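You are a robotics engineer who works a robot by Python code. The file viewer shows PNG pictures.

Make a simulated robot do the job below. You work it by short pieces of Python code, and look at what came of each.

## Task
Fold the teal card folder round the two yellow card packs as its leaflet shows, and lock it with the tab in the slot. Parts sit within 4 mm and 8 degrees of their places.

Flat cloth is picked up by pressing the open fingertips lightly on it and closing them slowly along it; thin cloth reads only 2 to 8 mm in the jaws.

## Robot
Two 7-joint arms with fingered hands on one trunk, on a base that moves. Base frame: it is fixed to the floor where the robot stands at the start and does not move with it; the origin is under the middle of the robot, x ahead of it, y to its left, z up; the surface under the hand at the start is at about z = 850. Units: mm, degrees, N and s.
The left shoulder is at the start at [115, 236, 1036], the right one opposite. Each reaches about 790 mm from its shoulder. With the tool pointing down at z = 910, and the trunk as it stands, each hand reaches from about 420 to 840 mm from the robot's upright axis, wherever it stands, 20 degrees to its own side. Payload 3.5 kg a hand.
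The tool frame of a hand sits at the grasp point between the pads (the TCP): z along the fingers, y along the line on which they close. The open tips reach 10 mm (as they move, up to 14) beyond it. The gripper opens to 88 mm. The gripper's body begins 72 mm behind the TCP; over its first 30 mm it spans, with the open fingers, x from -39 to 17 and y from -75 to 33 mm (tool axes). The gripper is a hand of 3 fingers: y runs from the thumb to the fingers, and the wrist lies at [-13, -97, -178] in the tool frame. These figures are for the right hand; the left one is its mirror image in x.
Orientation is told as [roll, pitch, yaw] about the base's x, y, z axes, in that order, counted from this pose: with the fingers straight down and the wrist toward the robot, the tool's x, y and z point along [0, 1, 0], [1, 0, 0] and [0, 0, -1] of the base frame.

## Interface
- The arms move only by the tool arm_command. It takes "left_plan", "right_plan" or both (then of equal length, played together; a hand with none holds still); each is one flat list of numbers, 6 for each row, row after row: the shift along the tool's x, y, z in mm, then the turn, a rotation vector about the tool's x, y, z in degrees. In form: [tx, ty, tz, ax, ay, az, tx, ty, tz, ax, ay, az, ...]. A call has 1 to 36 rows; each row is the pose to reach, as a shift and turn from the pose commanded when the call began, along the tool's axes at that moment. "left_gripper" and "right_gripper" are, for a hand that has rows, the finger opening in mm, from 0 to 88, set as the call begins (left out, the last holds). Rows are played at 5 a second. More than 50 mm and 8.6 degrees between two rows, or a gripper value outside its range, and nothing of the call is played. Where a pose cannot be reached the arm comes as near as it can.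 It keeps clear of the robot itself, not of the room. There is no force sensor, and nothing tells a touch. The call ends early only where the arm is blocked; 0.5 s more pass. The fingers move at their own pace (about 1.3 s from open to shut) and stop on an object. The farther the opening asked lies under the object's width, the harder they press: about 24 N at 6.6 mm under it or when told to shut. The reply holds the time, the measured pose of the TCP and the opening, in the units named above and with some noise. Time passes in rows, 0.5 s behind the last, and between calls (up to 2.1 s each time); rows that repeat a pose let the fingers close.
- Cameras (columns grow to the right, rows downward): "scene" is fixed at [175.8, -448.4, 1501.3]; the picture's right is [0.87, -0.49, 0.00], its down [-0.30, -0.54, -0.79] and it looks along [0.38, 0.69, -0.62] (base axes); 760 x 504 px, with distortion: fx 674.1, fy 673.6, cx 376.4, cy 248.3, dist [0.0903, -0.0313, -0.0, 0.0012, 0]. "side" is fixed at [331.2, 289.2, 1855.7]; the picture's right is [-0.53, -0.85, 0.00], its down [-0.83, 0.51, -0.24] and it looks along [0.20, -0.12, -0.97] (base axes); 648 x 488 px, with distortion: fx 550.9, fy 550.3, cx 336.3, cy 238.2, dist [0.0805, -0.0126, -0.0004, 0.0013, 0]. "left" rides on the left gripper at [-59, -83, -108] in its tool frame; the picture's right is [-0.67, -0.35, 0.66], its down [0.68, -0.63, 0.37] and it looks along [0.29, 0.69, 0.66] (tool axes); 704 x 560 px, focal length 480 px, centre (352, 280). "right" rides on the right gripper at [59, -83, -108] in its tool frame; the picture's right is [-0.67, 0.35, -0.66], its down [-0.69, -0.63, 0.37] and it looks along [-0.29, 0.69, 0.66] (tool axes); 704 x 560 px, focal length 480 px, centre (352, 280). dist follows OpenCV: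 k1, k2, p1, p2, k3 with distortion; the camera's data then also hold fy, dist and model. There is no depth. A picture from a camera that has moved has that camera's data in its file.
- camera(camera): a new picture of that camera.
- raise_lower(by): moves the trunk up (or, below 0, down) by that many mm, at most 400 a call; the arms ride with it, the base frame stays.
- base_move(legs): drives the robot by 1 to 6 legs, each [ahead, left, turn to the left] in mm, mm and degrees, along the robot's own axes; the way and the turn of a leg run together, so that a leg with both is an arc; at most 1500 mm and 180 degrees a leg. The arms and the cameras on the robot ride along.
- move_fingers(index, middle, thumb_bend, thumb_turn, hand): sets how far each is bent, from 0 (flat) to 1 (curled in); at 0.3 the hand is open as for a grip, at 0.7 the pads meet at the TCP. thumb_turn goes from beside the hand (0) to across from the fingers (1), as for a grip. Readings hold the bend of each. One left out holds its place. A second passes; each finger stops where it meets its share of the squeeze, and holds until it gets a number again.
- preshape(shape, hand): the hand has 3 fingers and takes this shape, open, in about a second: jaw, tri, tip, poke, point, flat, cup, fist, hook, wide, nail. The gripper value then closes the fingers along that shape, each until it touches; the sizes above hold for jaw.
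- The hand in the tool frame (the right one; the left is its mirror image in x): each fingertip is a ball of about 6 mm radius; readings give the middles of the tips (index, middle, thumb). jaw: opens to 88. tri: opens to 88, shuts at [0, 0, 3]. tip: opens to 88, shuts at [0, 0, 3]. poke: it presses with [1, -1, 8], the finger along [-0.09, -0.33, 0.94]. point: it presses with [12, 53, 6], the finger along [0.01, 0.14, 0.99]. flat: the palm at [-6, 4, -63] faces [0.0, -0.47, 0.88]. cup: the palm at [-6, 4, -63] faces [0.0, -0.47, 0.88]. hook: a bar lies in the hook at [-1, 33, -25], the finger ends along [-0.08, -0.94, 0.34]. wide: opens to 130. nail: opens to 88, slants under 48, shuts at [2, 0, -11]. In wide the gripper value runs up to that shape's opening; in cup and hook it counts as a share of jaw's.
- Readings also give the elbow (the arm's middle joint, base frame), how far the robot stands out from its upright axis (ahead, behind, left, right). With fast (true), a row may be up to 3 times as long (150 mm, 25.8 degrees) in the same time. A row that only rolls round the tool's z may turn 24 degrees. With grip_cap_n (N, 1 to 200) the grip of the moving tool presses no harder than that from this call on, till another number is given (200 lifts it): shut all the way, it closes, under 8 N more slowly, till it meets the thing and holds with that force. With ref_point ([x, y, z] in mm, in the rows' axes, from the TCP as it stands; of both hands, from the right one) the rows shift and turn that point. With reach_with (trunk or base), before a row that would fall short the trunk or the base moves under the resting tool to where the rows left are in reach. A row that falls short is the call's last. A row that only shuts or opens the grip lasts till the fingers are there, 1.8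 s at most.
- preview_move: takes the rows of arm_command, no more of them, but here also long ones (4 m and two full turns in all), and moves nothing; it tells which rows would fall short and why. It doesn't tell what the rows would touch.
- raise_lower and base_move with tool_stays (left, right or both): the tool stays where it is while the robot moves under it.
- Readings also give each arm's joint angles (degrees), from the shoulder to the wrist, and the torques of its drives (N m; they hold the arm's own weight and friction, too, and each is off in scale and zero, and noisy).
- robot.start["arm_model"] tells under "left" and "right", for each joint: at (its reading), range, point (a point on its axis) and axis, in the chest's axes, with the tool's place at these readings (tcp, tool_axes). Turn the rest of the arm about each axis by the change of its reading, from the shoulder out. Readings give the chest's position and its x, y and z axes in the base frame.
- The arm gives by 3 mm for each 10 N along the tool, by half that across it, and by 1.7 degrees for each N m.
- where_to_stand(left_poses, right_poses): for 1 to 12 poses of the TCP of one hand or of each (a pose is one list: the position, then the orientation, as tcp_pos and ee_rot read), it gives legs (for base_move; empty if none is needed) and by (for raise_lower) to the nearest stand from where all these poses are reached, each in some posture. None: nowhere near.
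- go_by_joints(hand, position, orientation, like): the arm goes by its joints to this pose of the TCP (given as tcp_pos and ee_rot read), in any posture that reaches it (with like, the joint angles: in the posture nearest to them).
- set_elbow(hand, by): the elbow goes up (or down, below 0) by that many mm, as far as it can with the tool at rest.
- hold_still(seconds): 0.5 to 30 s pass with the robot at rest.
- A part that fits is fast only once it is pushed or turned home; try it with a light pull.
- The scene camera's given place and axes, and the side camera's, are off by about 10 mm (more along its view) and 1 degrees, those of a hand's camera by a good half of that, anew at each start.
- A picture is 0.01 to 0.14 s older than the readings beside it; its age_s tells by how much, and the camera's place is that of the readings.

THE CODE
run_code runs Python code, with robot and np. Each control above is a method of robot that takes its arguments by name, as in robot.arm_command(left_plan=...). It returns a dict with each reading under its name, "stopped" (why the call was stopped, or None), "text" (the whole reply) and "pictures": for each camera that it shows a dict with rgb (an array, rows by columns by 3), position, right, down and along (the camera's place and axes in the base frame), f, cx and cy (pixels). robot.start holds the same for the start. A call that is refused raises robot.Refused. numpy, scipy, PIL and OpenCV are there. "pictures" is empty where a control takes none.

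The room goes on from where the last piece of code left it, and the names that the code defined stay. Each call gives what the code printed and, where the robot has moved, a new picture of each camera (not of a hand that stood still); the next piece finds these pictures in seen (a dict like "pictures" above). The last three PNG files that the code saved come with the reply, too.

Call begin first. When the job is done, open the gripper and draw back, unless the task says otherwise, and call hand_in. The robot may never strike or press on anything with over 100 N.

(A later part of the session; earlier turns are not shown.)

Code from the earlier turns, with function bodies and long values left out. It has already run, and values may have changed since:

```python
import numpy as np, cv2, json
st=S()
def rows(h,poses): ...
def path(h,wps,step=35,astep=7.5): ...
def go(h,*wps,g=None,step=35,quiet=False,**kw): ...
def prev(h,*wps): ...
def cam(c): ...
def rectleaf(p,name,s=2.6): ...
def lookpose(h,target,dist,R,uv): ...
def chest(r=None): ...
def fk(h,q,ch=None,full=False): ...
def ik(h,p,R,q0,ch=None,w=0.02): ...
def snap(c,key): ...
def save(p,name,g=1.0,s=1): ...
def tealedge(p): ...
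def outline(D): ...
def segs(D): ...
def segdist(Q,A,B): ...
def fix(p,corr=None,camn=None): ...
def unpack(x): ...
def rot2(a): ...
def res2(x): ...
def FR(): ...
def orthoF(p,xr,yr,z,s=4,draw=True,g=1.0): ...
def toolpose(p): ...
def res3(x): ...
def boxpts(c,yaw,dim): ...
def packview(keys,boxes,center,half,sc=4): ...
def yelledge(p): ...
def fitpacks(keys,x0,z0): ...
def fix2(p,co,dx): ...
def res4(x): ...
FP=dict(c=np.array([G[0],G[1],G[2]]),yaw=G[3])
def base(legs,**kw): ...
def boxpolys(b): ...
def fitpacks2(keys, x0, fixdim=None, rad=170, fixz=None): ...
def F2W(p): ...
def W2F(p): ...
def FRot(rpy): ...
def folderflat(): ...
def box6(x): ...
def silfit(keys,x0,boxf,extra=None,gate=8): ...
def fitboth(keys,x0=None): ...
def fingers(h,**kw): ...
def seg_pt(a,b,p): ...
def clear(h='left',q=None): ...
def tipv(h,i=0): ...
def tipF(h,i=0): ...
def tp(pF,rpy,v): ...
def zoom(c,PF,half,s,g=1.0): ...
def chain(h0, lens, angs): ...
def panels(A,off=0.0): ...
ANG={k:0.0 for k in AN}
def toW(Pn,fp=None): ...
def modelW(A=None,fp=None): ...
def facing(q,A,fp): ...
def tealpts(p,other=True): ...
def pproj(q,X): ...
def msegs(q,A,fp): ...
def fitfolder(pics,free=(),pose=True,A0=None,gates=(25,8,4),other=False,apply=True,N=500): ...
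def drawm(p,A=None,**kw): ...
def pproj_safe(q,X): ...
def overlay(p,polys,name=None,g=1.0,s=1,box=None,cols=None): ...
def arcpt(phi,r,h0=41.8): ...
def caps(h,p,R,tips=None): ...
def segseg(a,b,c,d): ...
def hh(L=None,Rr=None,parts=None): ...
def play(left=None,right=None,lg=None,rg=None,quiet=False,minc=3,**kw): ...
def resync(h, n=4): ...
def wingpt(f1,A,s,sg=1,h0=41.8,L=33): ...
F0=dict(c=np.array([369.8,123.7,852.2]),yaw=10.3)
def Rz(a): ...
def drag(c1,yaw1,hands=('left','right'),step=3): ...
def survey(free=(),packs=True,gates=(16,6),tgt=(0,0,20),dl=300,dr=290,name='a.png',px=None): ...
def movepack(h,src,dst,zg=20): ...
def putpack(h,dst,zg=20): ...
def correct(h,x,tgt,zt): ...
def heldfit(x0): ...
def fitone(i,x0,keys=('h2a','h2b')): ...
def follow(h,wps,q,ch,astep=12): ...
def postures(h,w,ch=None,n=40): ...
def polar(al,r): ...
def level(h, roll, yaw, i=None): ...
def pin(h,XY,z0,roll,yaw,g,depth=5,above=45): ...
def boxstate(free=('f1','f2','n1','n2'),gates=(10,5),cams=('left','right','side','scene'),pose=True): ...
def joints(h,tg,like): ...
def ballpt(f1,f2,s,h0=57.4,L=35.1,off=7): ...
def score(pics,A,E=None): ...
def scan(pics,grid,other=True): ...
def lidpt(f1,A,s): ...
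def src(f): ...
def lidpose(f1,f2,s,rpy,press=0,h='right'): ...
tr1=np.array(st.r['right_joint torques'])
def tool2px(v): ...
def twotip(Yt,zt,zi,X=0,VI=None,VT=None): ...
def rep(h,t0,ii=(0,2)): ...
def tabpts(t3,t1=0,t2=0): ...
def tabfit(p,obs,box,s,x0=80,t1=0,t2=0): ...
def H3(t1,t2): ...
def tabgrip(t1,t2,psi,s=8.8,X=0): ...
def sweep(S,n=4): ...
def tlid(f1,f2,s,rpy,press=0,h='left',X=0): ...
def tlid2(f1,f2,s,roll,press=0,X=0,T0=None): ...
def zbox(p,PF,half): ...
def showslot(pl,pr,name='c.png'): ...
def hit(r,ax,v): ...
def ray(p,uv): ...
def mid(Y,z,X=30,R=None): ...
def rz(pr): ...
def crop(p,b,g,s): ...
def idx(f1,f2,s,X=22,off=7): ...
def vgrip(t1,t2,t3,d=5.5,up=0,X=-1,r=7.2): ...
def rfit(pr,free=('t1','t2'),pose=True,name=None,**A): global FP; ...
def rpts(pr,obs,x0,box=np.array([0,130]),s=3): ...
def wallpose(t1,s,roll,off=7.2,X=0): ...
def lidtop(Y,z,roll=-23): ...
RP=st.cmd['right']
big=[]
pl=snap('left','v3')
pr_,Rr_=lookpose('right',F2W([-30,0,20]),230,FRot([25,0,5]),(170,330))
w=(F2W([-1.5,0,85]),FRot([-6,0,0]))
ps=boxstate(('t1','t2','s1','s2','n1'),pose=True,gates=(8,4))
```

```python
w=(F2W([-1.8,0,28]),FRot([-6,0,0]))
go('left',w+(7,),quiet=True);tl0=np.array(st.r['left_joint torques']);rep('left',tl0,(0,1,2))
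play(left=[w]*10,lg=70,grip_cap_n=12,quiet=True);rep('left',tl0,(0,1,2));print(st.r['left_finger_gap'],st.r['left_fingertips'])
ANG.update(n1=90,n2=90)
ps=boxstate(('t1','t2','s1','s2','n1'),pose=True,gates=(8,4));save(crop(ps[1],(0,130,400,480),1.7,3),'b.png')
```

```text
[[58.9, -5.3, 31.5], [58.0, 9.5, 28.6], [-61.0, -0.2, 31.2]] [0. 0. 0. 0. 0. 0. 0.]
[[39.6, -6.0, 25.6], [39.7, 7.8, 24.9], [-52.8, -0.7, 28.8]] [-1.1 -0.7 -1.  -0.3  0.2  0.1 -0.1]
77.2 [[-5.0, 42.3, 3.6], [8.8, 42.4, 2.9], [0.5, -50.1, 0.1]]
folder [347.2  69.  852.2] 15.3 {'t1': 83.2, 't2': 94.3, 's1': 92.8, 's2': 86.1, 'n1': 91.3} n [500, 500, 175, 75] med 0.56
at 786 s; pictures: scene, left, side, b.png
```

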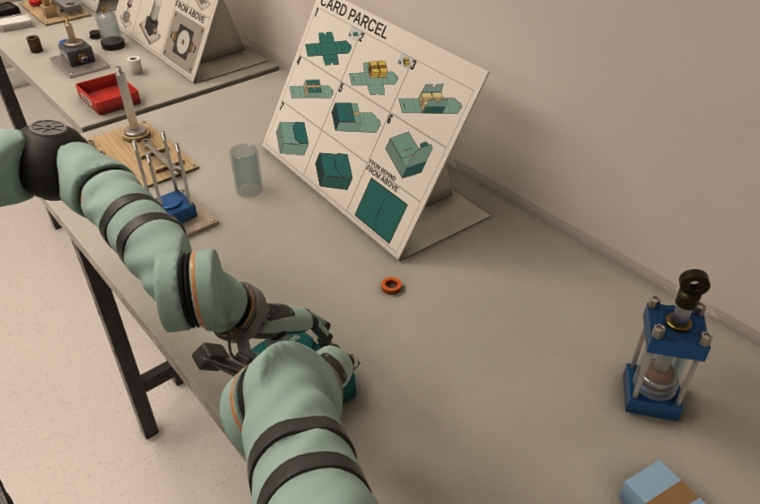

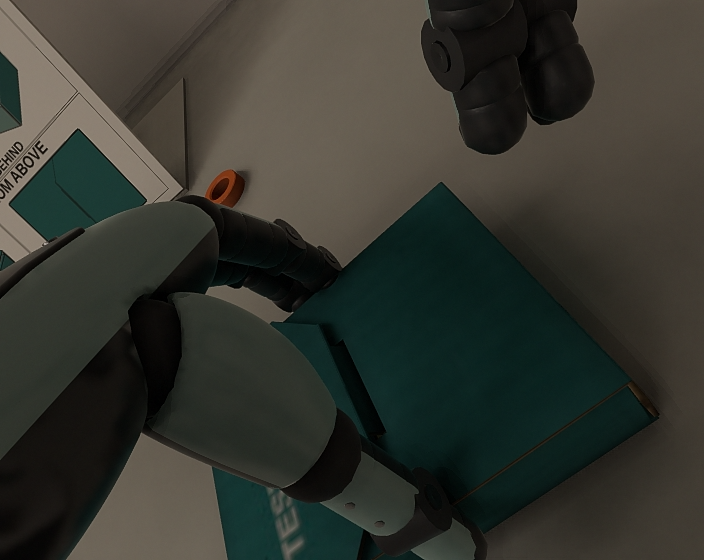

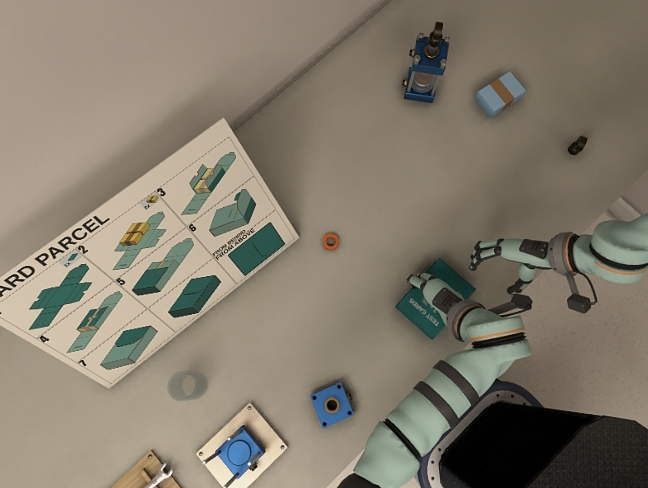

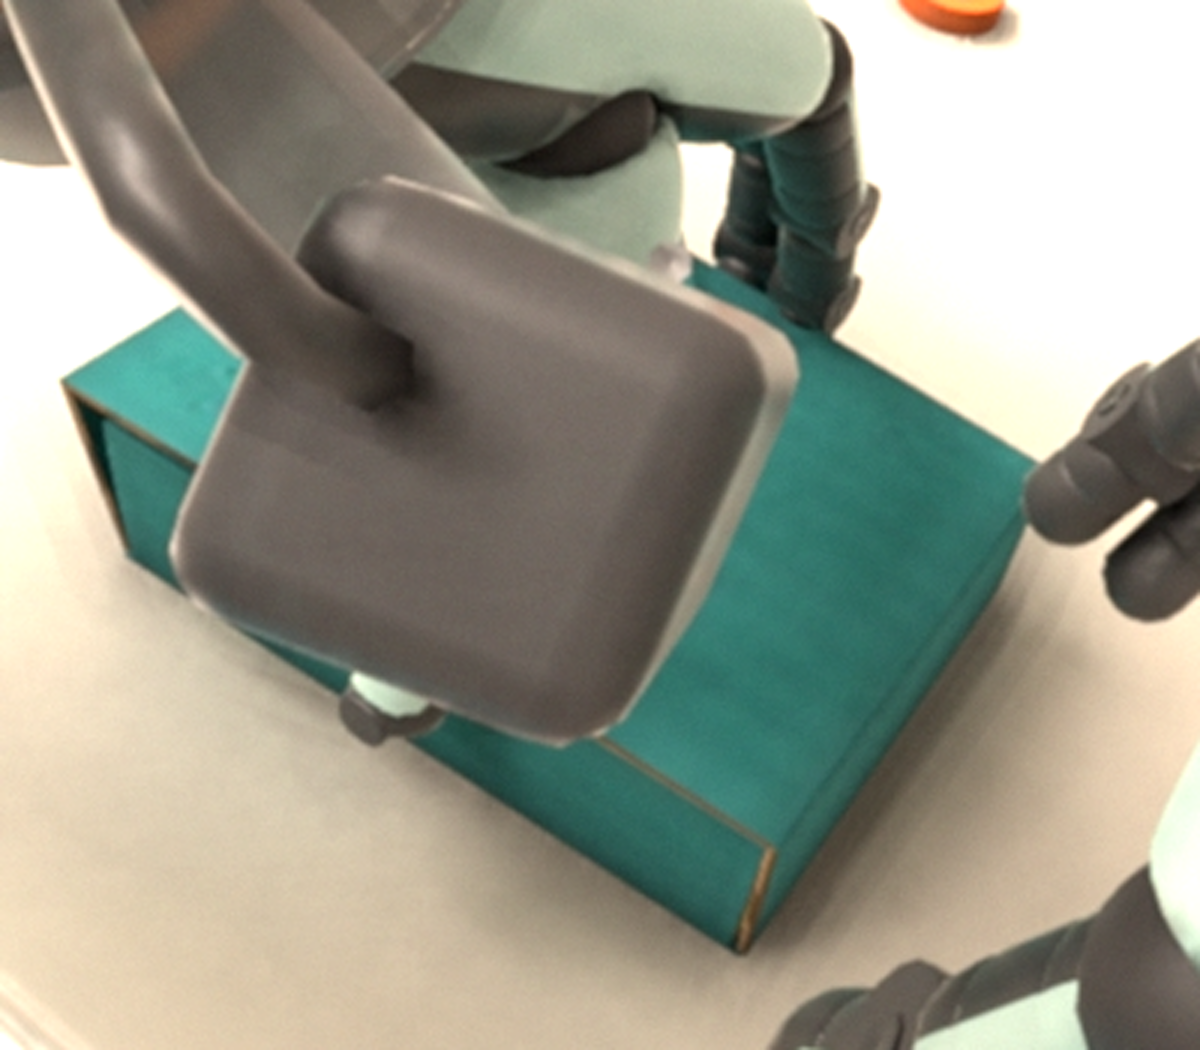

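```python
st.r=robot.hold_still(seconds=15)
p,R=st.cmd['left'];Rr=Rz(F0['yaw']-15.4);c0=np.array([347.3,69.0,852.2])
tg=(F0['c']+Rr@(p-c0)+[0,0,0.8],Rr@R)
prev('left',tg)
go('left',(p+[0,0,0.8],R,1),tg+(4,),(tg[0]-[0,0,0.8],tg[1],1),quiet=True);rep('left',tl0,(0,1,2))
FP['c']=F0['c'].copy();FP['yaw']=F0['yaw']
st.r=robot.hold_still(seconds=5)
play(left=[st.cmd['left']]*7,lg=110,quiet=True)
go('left',(st.cmd['left'][0]+[0,0,25],None,6),(F2W([0,45,95]),FRot([-15,0,0]),12),quiet=True)
pr_,Rr_=lookpose('right',F2W([-20,0,20]),220,FRot([25,0,8]),(170,330))
go('right',(pr_,Rr_,20),quiet=True);play(right=[st.cmd['right']]*2,quiet=True);print(st.r['right_joint angles'],hh())
ps=boxstate(('t1','t2','s1','s2','n1'),pose=True,gates=(10,6,4));drawm(ps[1],name='b.png',s=2,g=1.3)
```

```text
every row is in reach
left fingertips at the last pose, as now bent (base frame): [[413.0, 125.0, 879.0], [411.0, 139.0, 877.0], [323.0, 113.0, 879.0]]
[[79.1, 36.2, 24.3], [78.4, 50.4, 22.9], [-11.2, 48.9, 26.3]] [-0.  -0.1 -0.4 -0.8 -0.1  0.  -0.1]
[95.4, 64.8, -92.0, 118.4, -140.4, 46.1, -95.3] (54, 'cam', 'cam')
folder [369.5 123.  852.2] 10.0 {'t1': 81.1, 't2': 96.1, 's1': 90.8, 's2': 88.4, 'n1': 88.4} n [500, 500, 167, 51] med 0.46
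at 817 s; pictures: scene, right, left, side, b.png
```

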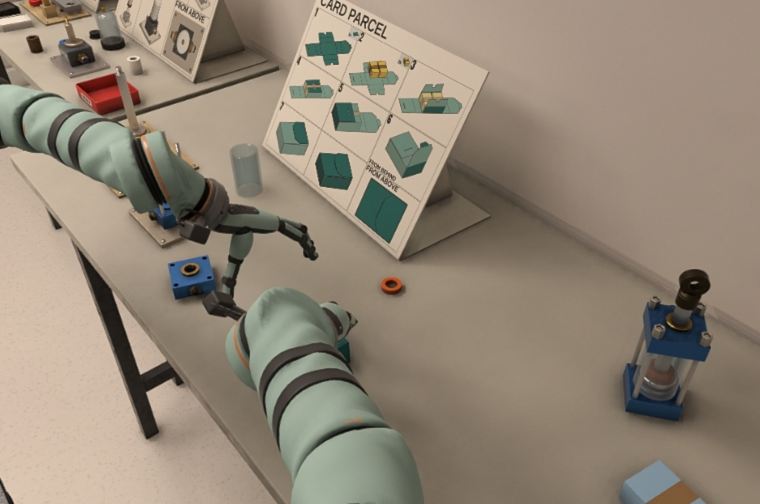

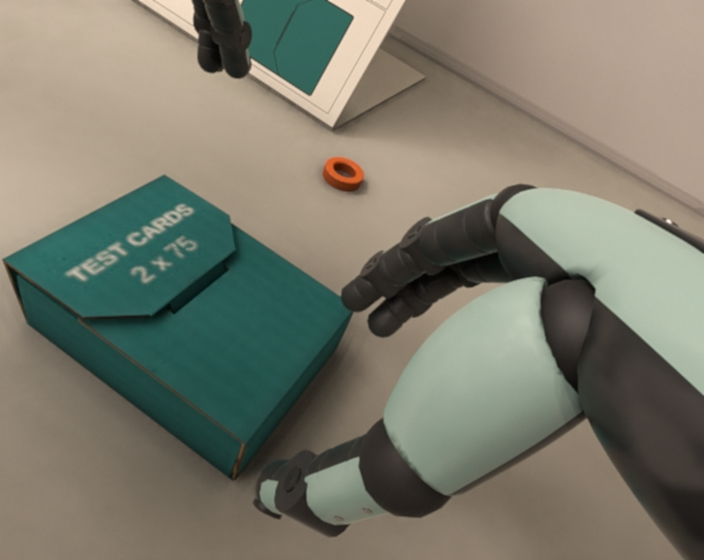

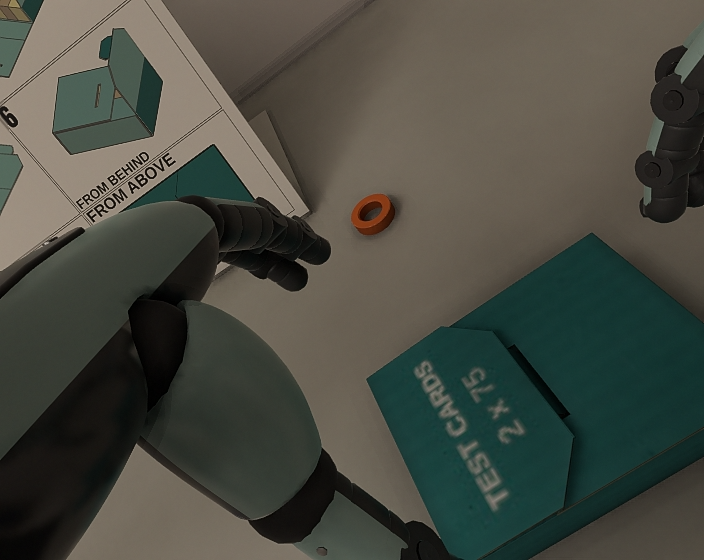

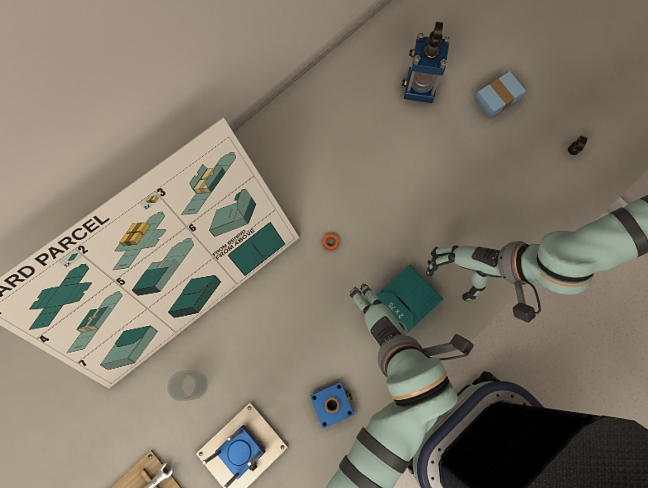

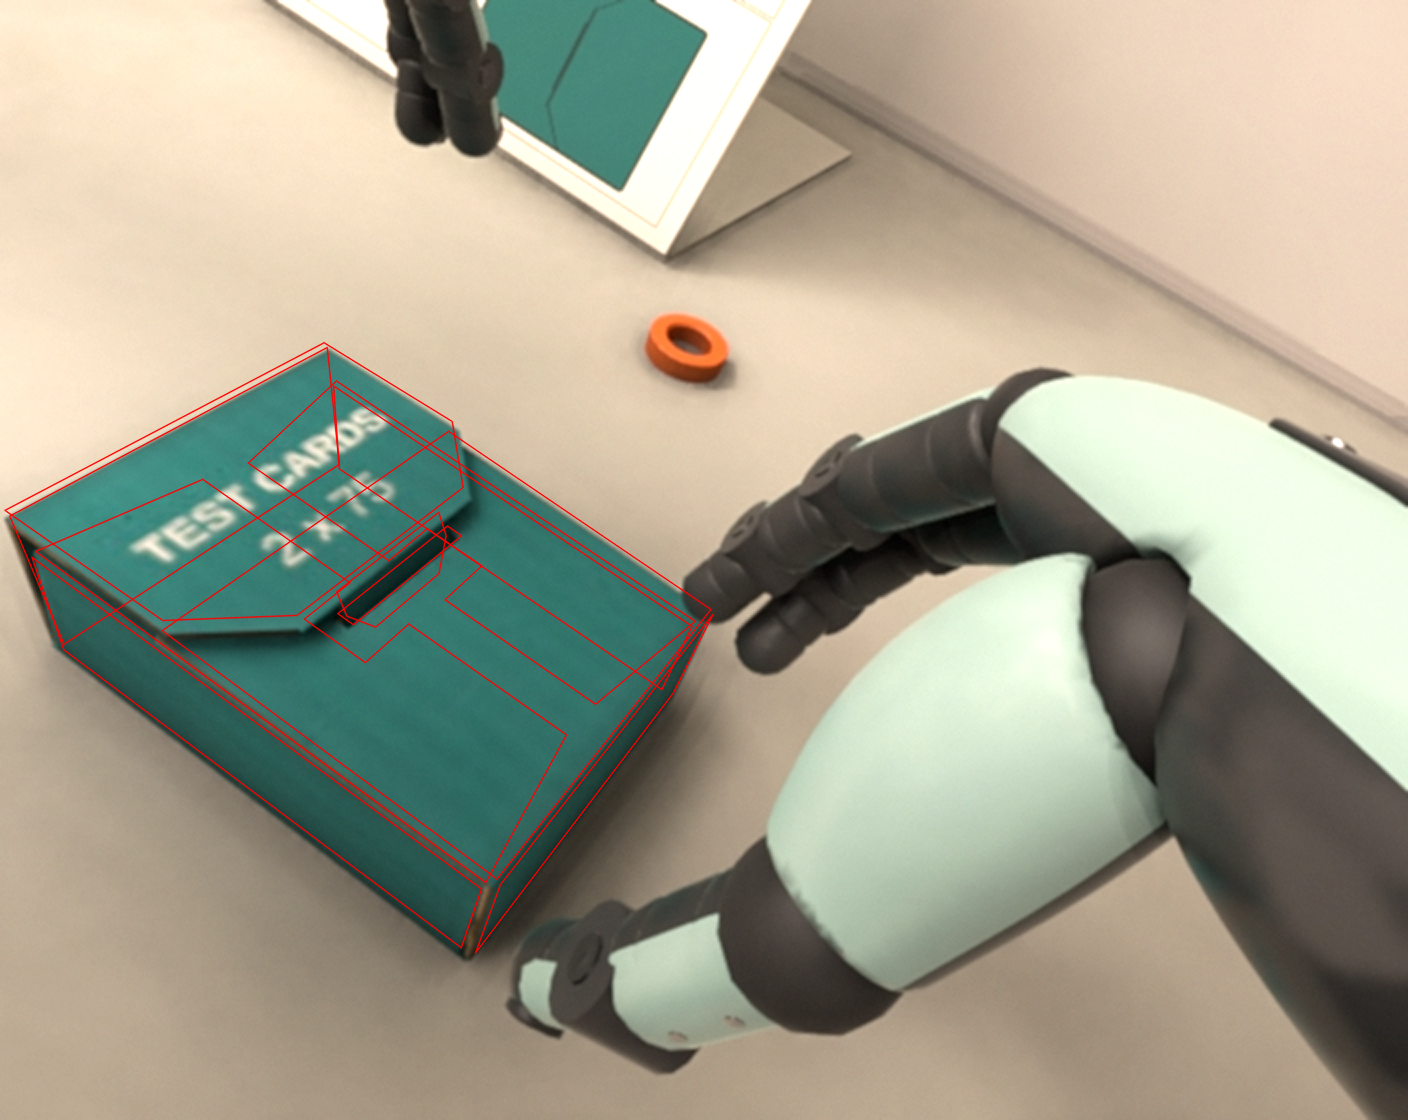

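```python
w=(F2W([-1,2.3,24]),FRot([0,0,-90]))
TW=[[-5,70,-9],[9,70,-9],[0,-70,-9]]
def hhw(L,Rr):
    a=caps('left',*L,tips=TW);b=caps('right',*Rr)
    return min((round(segseg(u[0],u[1],v[0],v[1])-u[2]-v[2]),i,j) for i,u in a.items() for j,v in b.items())
q=np.array(st.r['right_joint angles'])
for d,rpy,uv in ((220,[25,0,8],(170,330)),(240,[15,0,0],(170,330)),(250,[10,-10,0],(150,330)),(240,[10,0,-10],(120,330)),(230,[5,-15,-10],(120,330))):
    r=lookpose('right',F2W([0,0,35]),d,FRot(rpy),uv);qq,e=ik('right',*r,q)
    print(d,rpy,W2F(r[0]).round(),W2F(r[0]+r[1]@np.array([59,-83,-108])).round(),hhw(w,r),hhw((w[0]+[0,0,60],w[1]),r),qq.round(),round(e,1))
q=np.array(st.r['left_joint angles'])
W=[(F2W([0,45,110]),FRot([-8,0,-35])),(F2W([0,20,100]),FRot([0,0,-70])),(w[0]+[0,0,55],w[1]),w]
for o,ww in zip(follow('left',W,q,chest()),W): print(o,clear('left',np.array(o[0],float)))
```

```text
220 [25, 0, 8] [ -9. -73.  97.] [-92. -77. 220.] (18, 'mid', 'idx') (-1, 'mid', 'idx') [  98.   64.  -92.  113. -132.   44. -101.] 0.0
240 [15, 0, 0] [-28. -62. 126.] [-111.  -33.  245.] (15, 'palm', 'idx') (-10, 'mid', 'idx') [ 109.   59.  -95.  118. -138.   66.  -96.] 0.0
250 [10, -10, 0] [-46. -61. 135.] [-148.  -22.  235.] (25, 'palm', 'idx') (-1, 'idx', 'idx') [ 113.   57.  -98.  127. -155.   78.  -89.] 0.0
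240 [10, 0, -10] [-28. -67. 135.] [-103.  -13.  251.] (29, 'palm', 'idx') (4, 'mid', 'idx') [ 115.   55.  -98.  117. -138.   78.  -92.] 0.0
230 [5, -15, -10] [-47. -54. 125.] [-146.   14.  212.] (20, 'palm', 'idx') (-6, 'idx', 'idx') [ 120.   45. -106.  125. -160.   94.  -80.] 0.0
([80, 50, -59, 102, 90, -73, 58], np.float64(0.0)) 110
([79, 42, -55, 91, 106, -75, 11], np.float64(0.0)) 92
([78, 34, -52, 79, 118, -84, -13], np.float64(0.0)) 82
([73, 32, -53, 76, 113, -79, -19], np.float64(0.0)) 67
at 817 s; pictures: none, as the robot has not moved
```

```python
r=lookpose('right',F2W([0,0,35]),255,FRot([22,-5,3]),(110,300));print(W2F(r[0]).round(),[hhw(ww,r) for ww in W])
prev('right',r);prev('left',*W)
if min(hhw(ww,r)[0] for ww in W)>15:
    go('right',r+(20,),quiet=True)
    go('left',*W[:3],g=130,quiet=True);play(left=[st.cmd['left']]*4,quiet=True);print(st.r['left_fingertips'],st.r['left_joint angles'],clear('left',np.array(st.r['left_joint angles'])))
    ps=boxstate(('t1','t2','s1','s2'),pose=True,gates=(10,6,4));drawm(ps[1],name='b.png',s=2,g=1.3)
    print([tipF('left',i).round(1) for i in range(3)])
```

```text
[ -31. -107.  120.] [(95, 'idx', 'idx'), (37, 'idx', 'idx'), (27, 'mid', 'idx'), (55, 'palm', 'idx')]
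every row is in reach
right fingertips at the last pose, as now bent (base frame): [[389.0, 26.0, 973.0], [393.0, 13.0, 968.0], [322.0, 5.0, 966.0]]
every row is in reach
left fingertips at the last pose, as now bent (base frame): [[374.0, 65.0, 880.0], [389.0, 67.0, 879.0], [357.0, 186.0, 881.0]]
[[-4.8, 70.6, -13.3], [8.8, 71.0, -10.6], [-0.3, -70.8, -13.5]] [79.5, 36.2, -55.8, 80.5, 119.1, -79.7, -13.7] 83
folder [368.5 121.6 852.2] 8.9 {'t1': 77.2, 't2': 141.8, 's1': 94.2, 's2': 86.7} n [500, 500, 176, 19] med 0.43
[array([ -2.8, -68. ,  92.5]), array([ 10.8, -68.1,  89.9]), array([-1.5, 73.5, 92.3])]
at 822 s; pictures: scene, right, left, side, b.png
```

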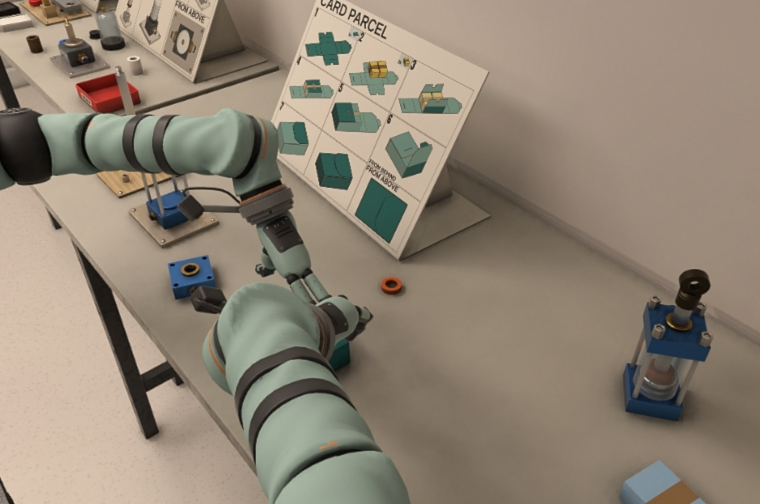

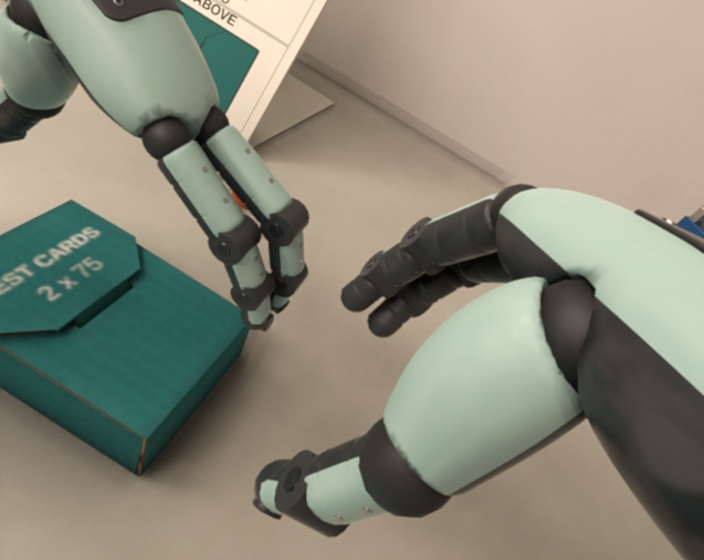

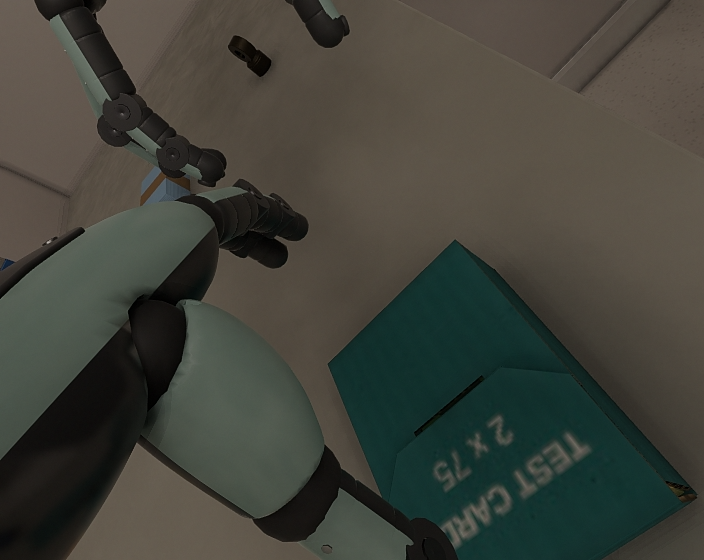

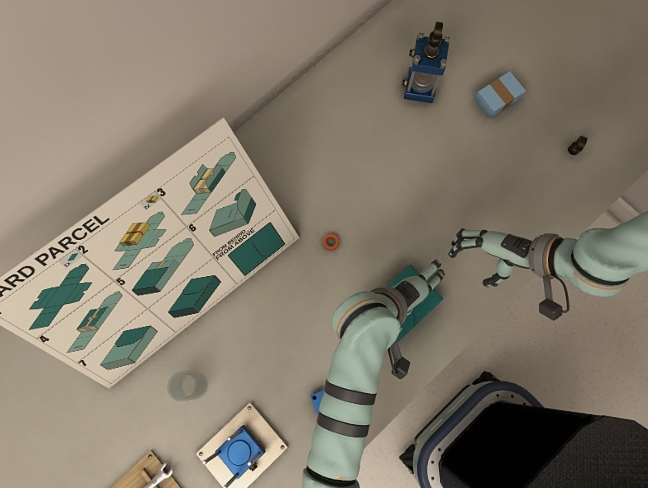

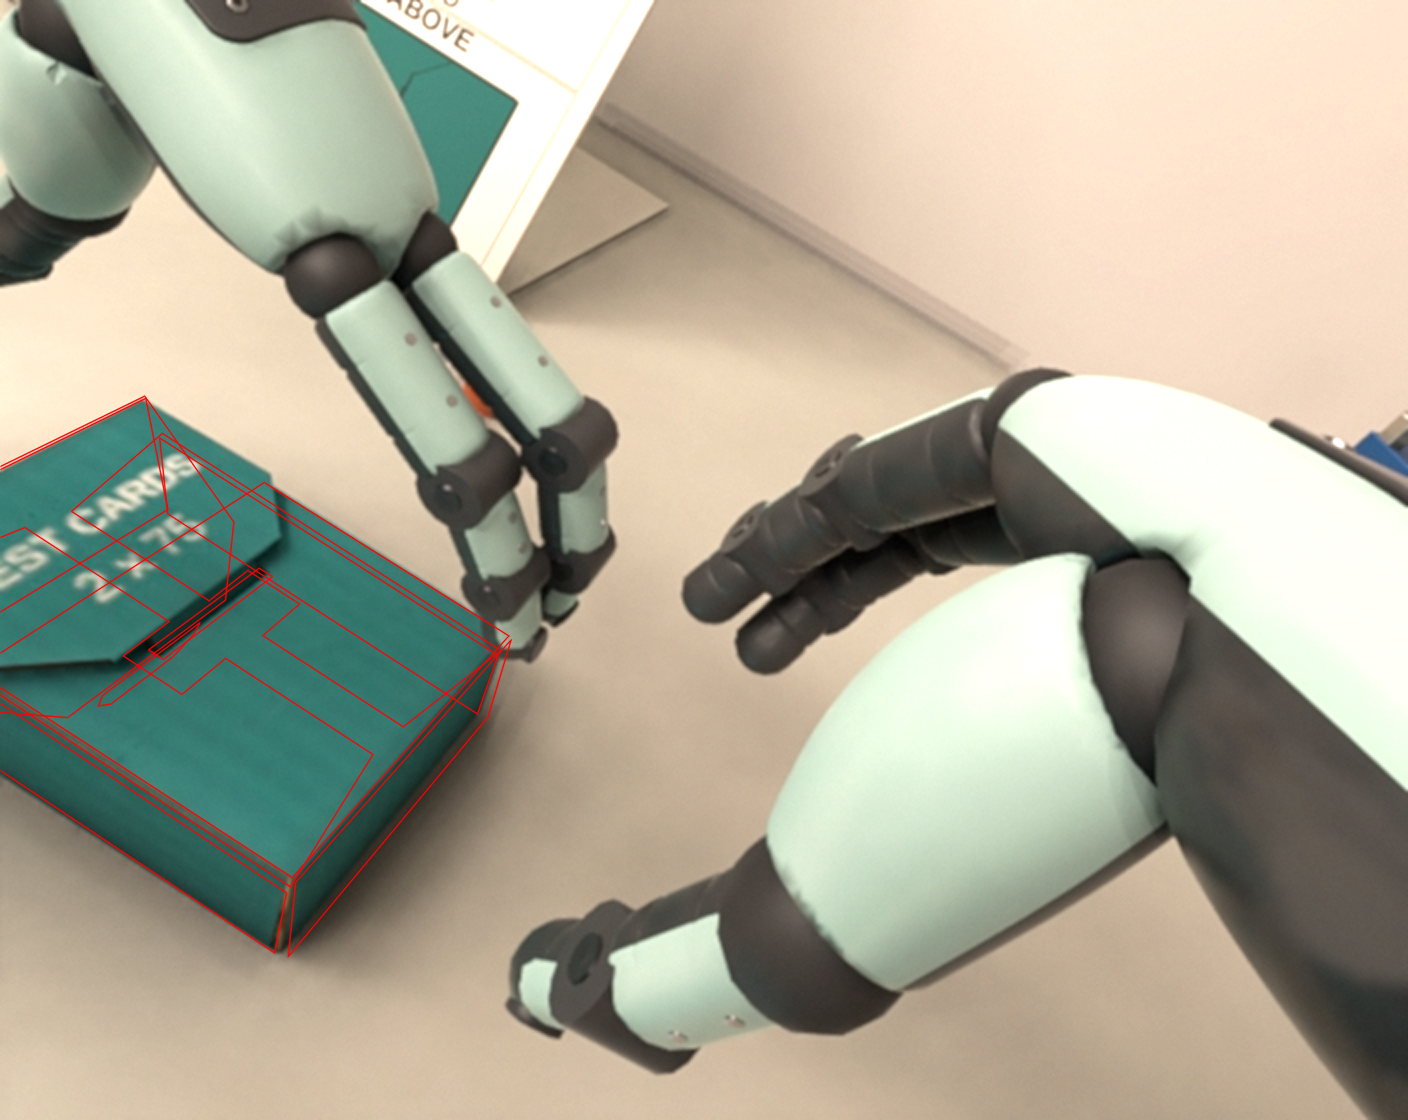

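```python
FP['c']=np.array([369.5,123.0,852.2]);FP['yaw']=10.0;ANG.update(t1=82,t2=95,s1=91.5,s2=86.5,n1=88.5,n2=91,f1=93,f2=87,t3=55)
fitfolder(ps[:1],('t1','t2'),pose=True,gates=(6,4),other=True);drawm(ps[0],name='a.png',s=1.5,g=2)
w=(F2W([-1,2.8,21]),FRot([0,0,-90]))
go('left',(w[0]+[0,0,22],w[1],8),w+(3,),quiet=True);tl0=np.array(st.r['left_joint torques']);rep('left',tl0,(0,1,2))
pr=snap('right','e0');big=[crop(pr,(0,180,300,480),1.6,3)]
play(left=[w]*10,lg=100,grip_cap_n=7,quiet=True);rep('left',tl0,(0,1,2));print(st.r['left_finger_gap'],st.r['left_fingertips'])
pr=snap('right','e1');big.append(crop(pr,(0,180,300,480),1.6,3));save(np.hstack(big),'b.png')
```

```text
folder [370.2 124.2 852.2] 9.7 {'t1': 89.3, 't2': 23.2} n [500] med 0.31
[[-5.9, -67.1, 35.7], [7.7, -67.5, 33.0], [-1.5, 74.3, 35.1]] [0. 0. 0. 0. 0. 0. 0.]
[[-6.4, -62.8, 31.6], [8.1, -63.7, 30.0], [-1.0, 68.6, 34.3]] [-1.6  0.9 -0.6 -0.2 -0.3 -0.3 -0.1]
121.1 [[-5.0, 63.6, -8.0], [9.5, 64.6, -6.4], [0.7, -67.8, -10.3]]
at 828 s; pictures: scene, left, side, a.png, b.png
```

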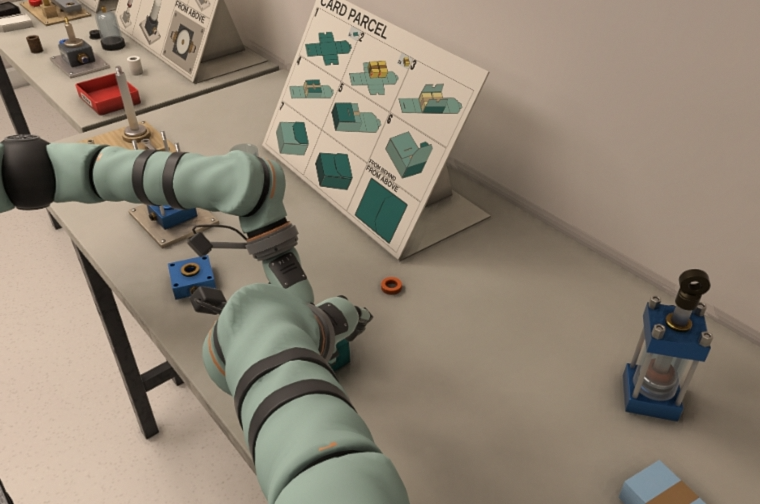

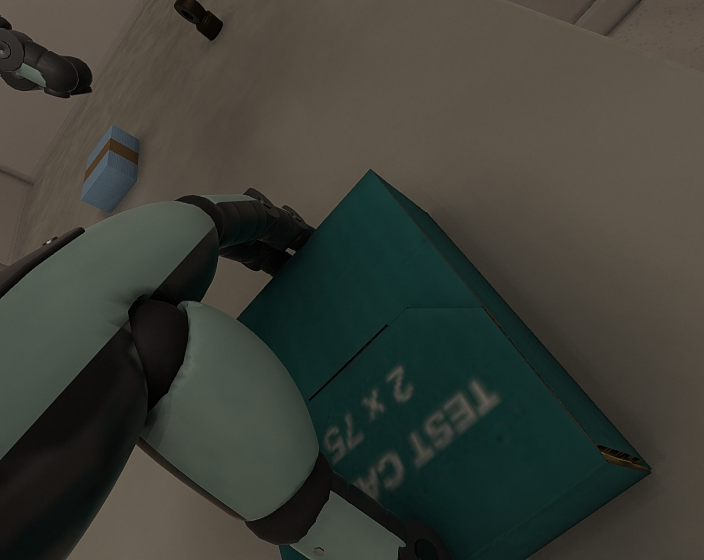

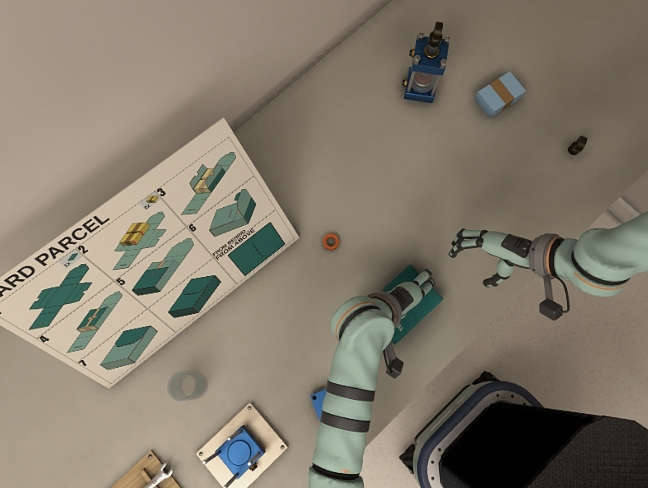

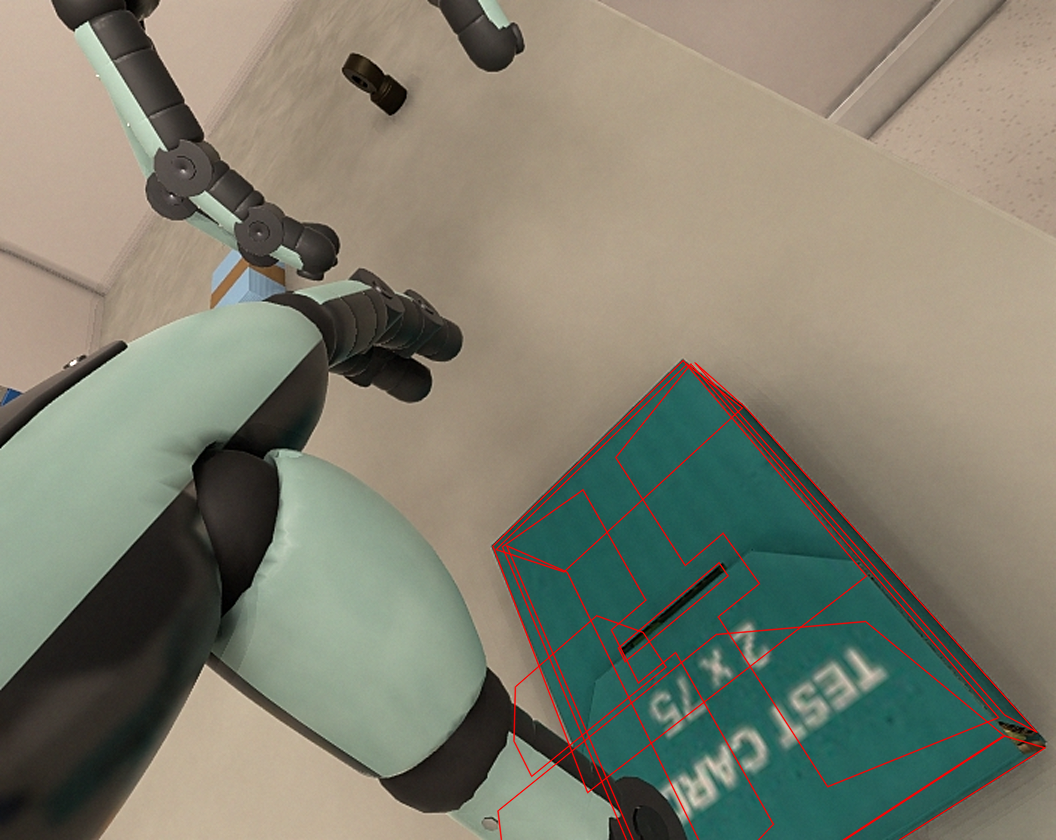

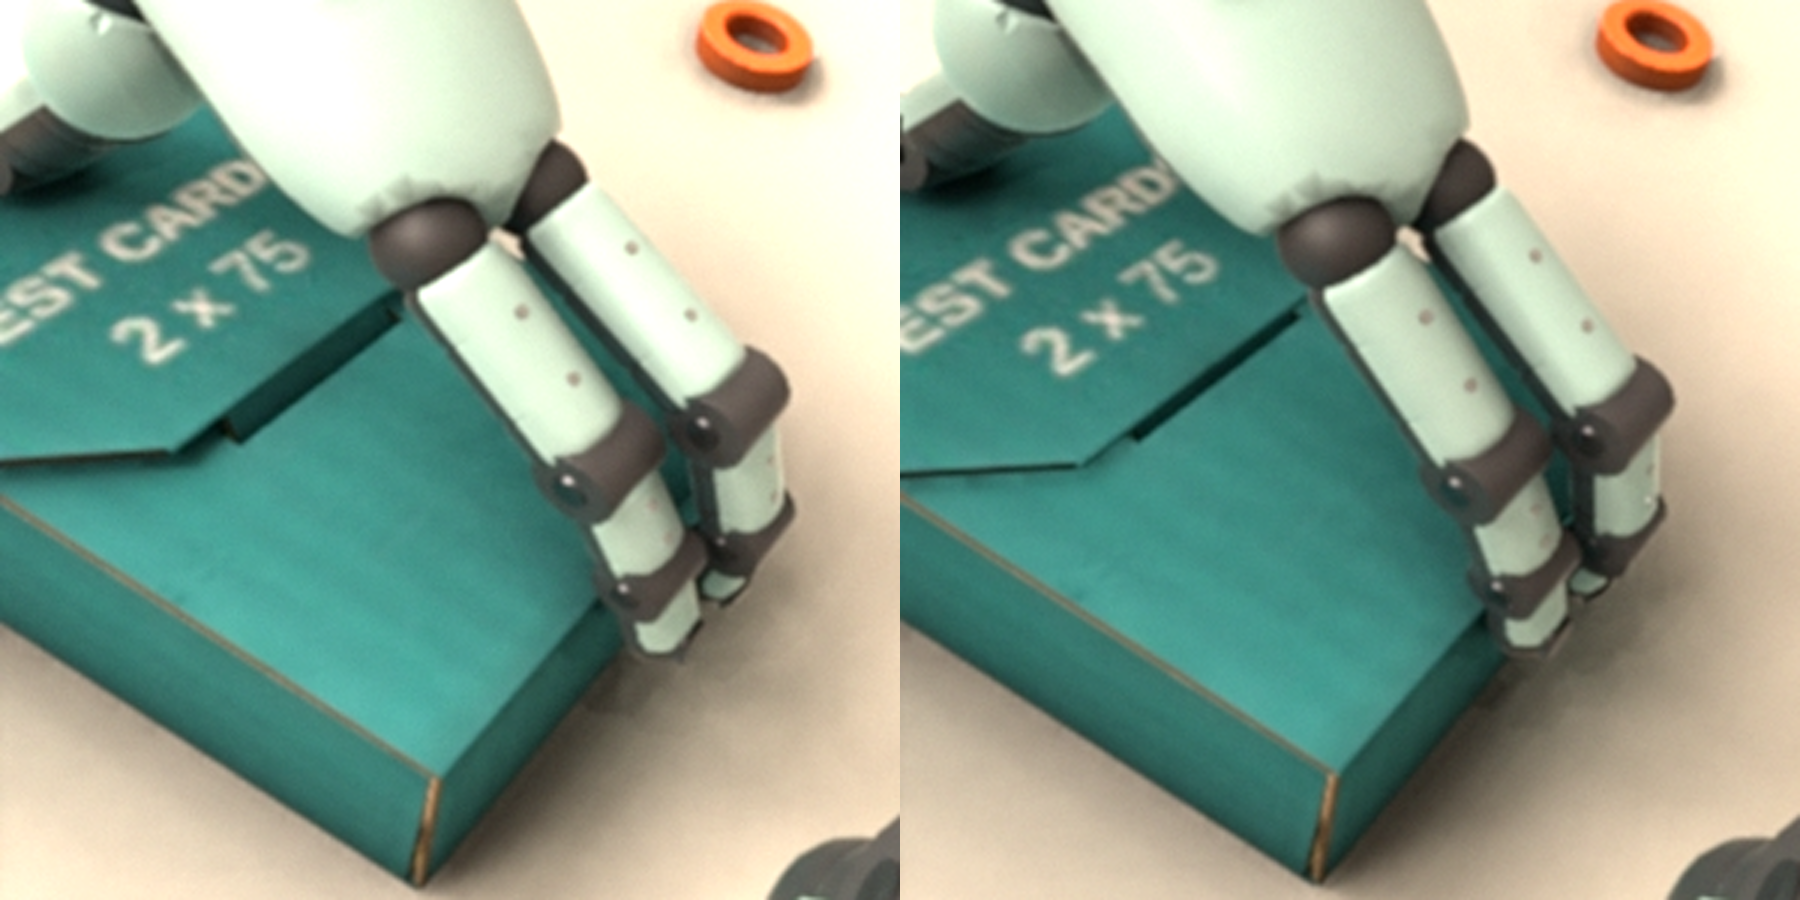

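```python
import inspect
print(st.cmd['left'], st.cmd['right'])
r = robot.camera(camera='right')
print(r['text'][:1500])
pr = r['pictures']['right']
from PIL import Image
Image.fromarray(pr['rgb']).save('/tmp/r0.png')
```

```text
(array([368.7, 126.8, 873.2]), array([[ 1. ,  0.2,  0. ],
       [ 0.2, -1. ,  0. ],
       [ 0. ,  0. , -1. ]])) (array([357.3,  12.2, 972.2]), array([[-0.2,  1. , -0. ],
       [ 0.9,  0.2,  0.4],
       [ 0.4,  0.1, -0.9]]))
taken
at 828 s; pictures: r0.png
```

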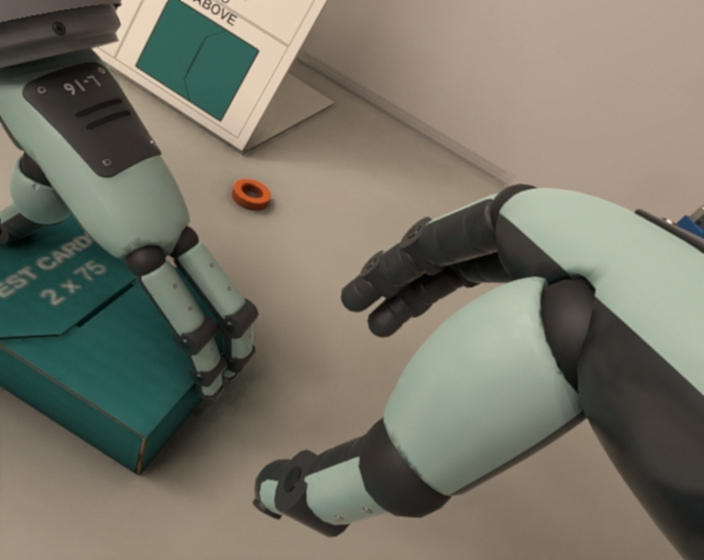

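```python
pr=snap('right','q0'); A=crop(pr,(0,180,300,480),1.6,3)
r=play(left=[st.cmd['left']]*10,lg=96,grip_cap_n=11)
print(r['text'][:900])
pr=snap('right','q1'); B=crop(pr,(0,180,300,480),1.6,3)
save(np.hstack([A,B]),'/tmp/a.png')
pl=snap('left','ql1'); save(pl,'/tmp/l.png',1.3,1.5)
```

```text
t 829.8 stopped None
  left [368.6, 124.8, 876.2] [0.2, 0.2, -80.2] gap 120.0 cmd [368.7 126.8 873.2] [  0.    0.  -80.3] J [74.3, 33.4, -56.6, 77.3, 114.7, -76.4, -19.5]
time_s: 829.8
left_tcp_pos: [368.6, 124.8, 876.2]
left_ee_rot: [0.2, 0.2, -80.2]
left_finger_gap: 120.0
left_shape: wide
left_bend: [0.19, 0.2, 0.0, 1.0]
left_fingertips: [[-5.0, 63.6, -8.0], [9.3, 63.6, -4.6], [0.7, -67.8, -10.3]]
left_joint angles: [74.3, 33.4, -56.6, 77.3, 114.7, -76.4, -19.5]
left_joint torques: [12.48, 4.27, 4.35, 1.7, -0.1, -0.1, -0.13]
left_elbow: [138.5, 401.5, 1043.5]
right_tcp_pos: [356.1, 12.4, 971.3]
right_ee_rot: [22.0, -5.1, 13.0]
right_finger_gap: 58.4
right_shape: jaw
right_bend: [0.44, 0.44, 0.44, 0.99]
right_fingertips: [[5.0, 35.6, 4.0], [-8.7, 35.0, 3.5], [0.5, -36.1, 1.3]]
right_joint angles: [98.9, 72.3, -91.1, 126.2, -146.5, 54.5, -92.8]
right_joint torques: [8.52, 3.26, 7.51, -0.46, -0.31, -0.2, 0.09]
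right_elbow: [200.5, -359.8, 1208.5]
left joints allow a turn about the tool's z of: [60.0, -150.0]
trunk travel left (down, up): [-208.0, 247.0]
ro
at 830 s; pictures: scene, side, a.png, l.png
```

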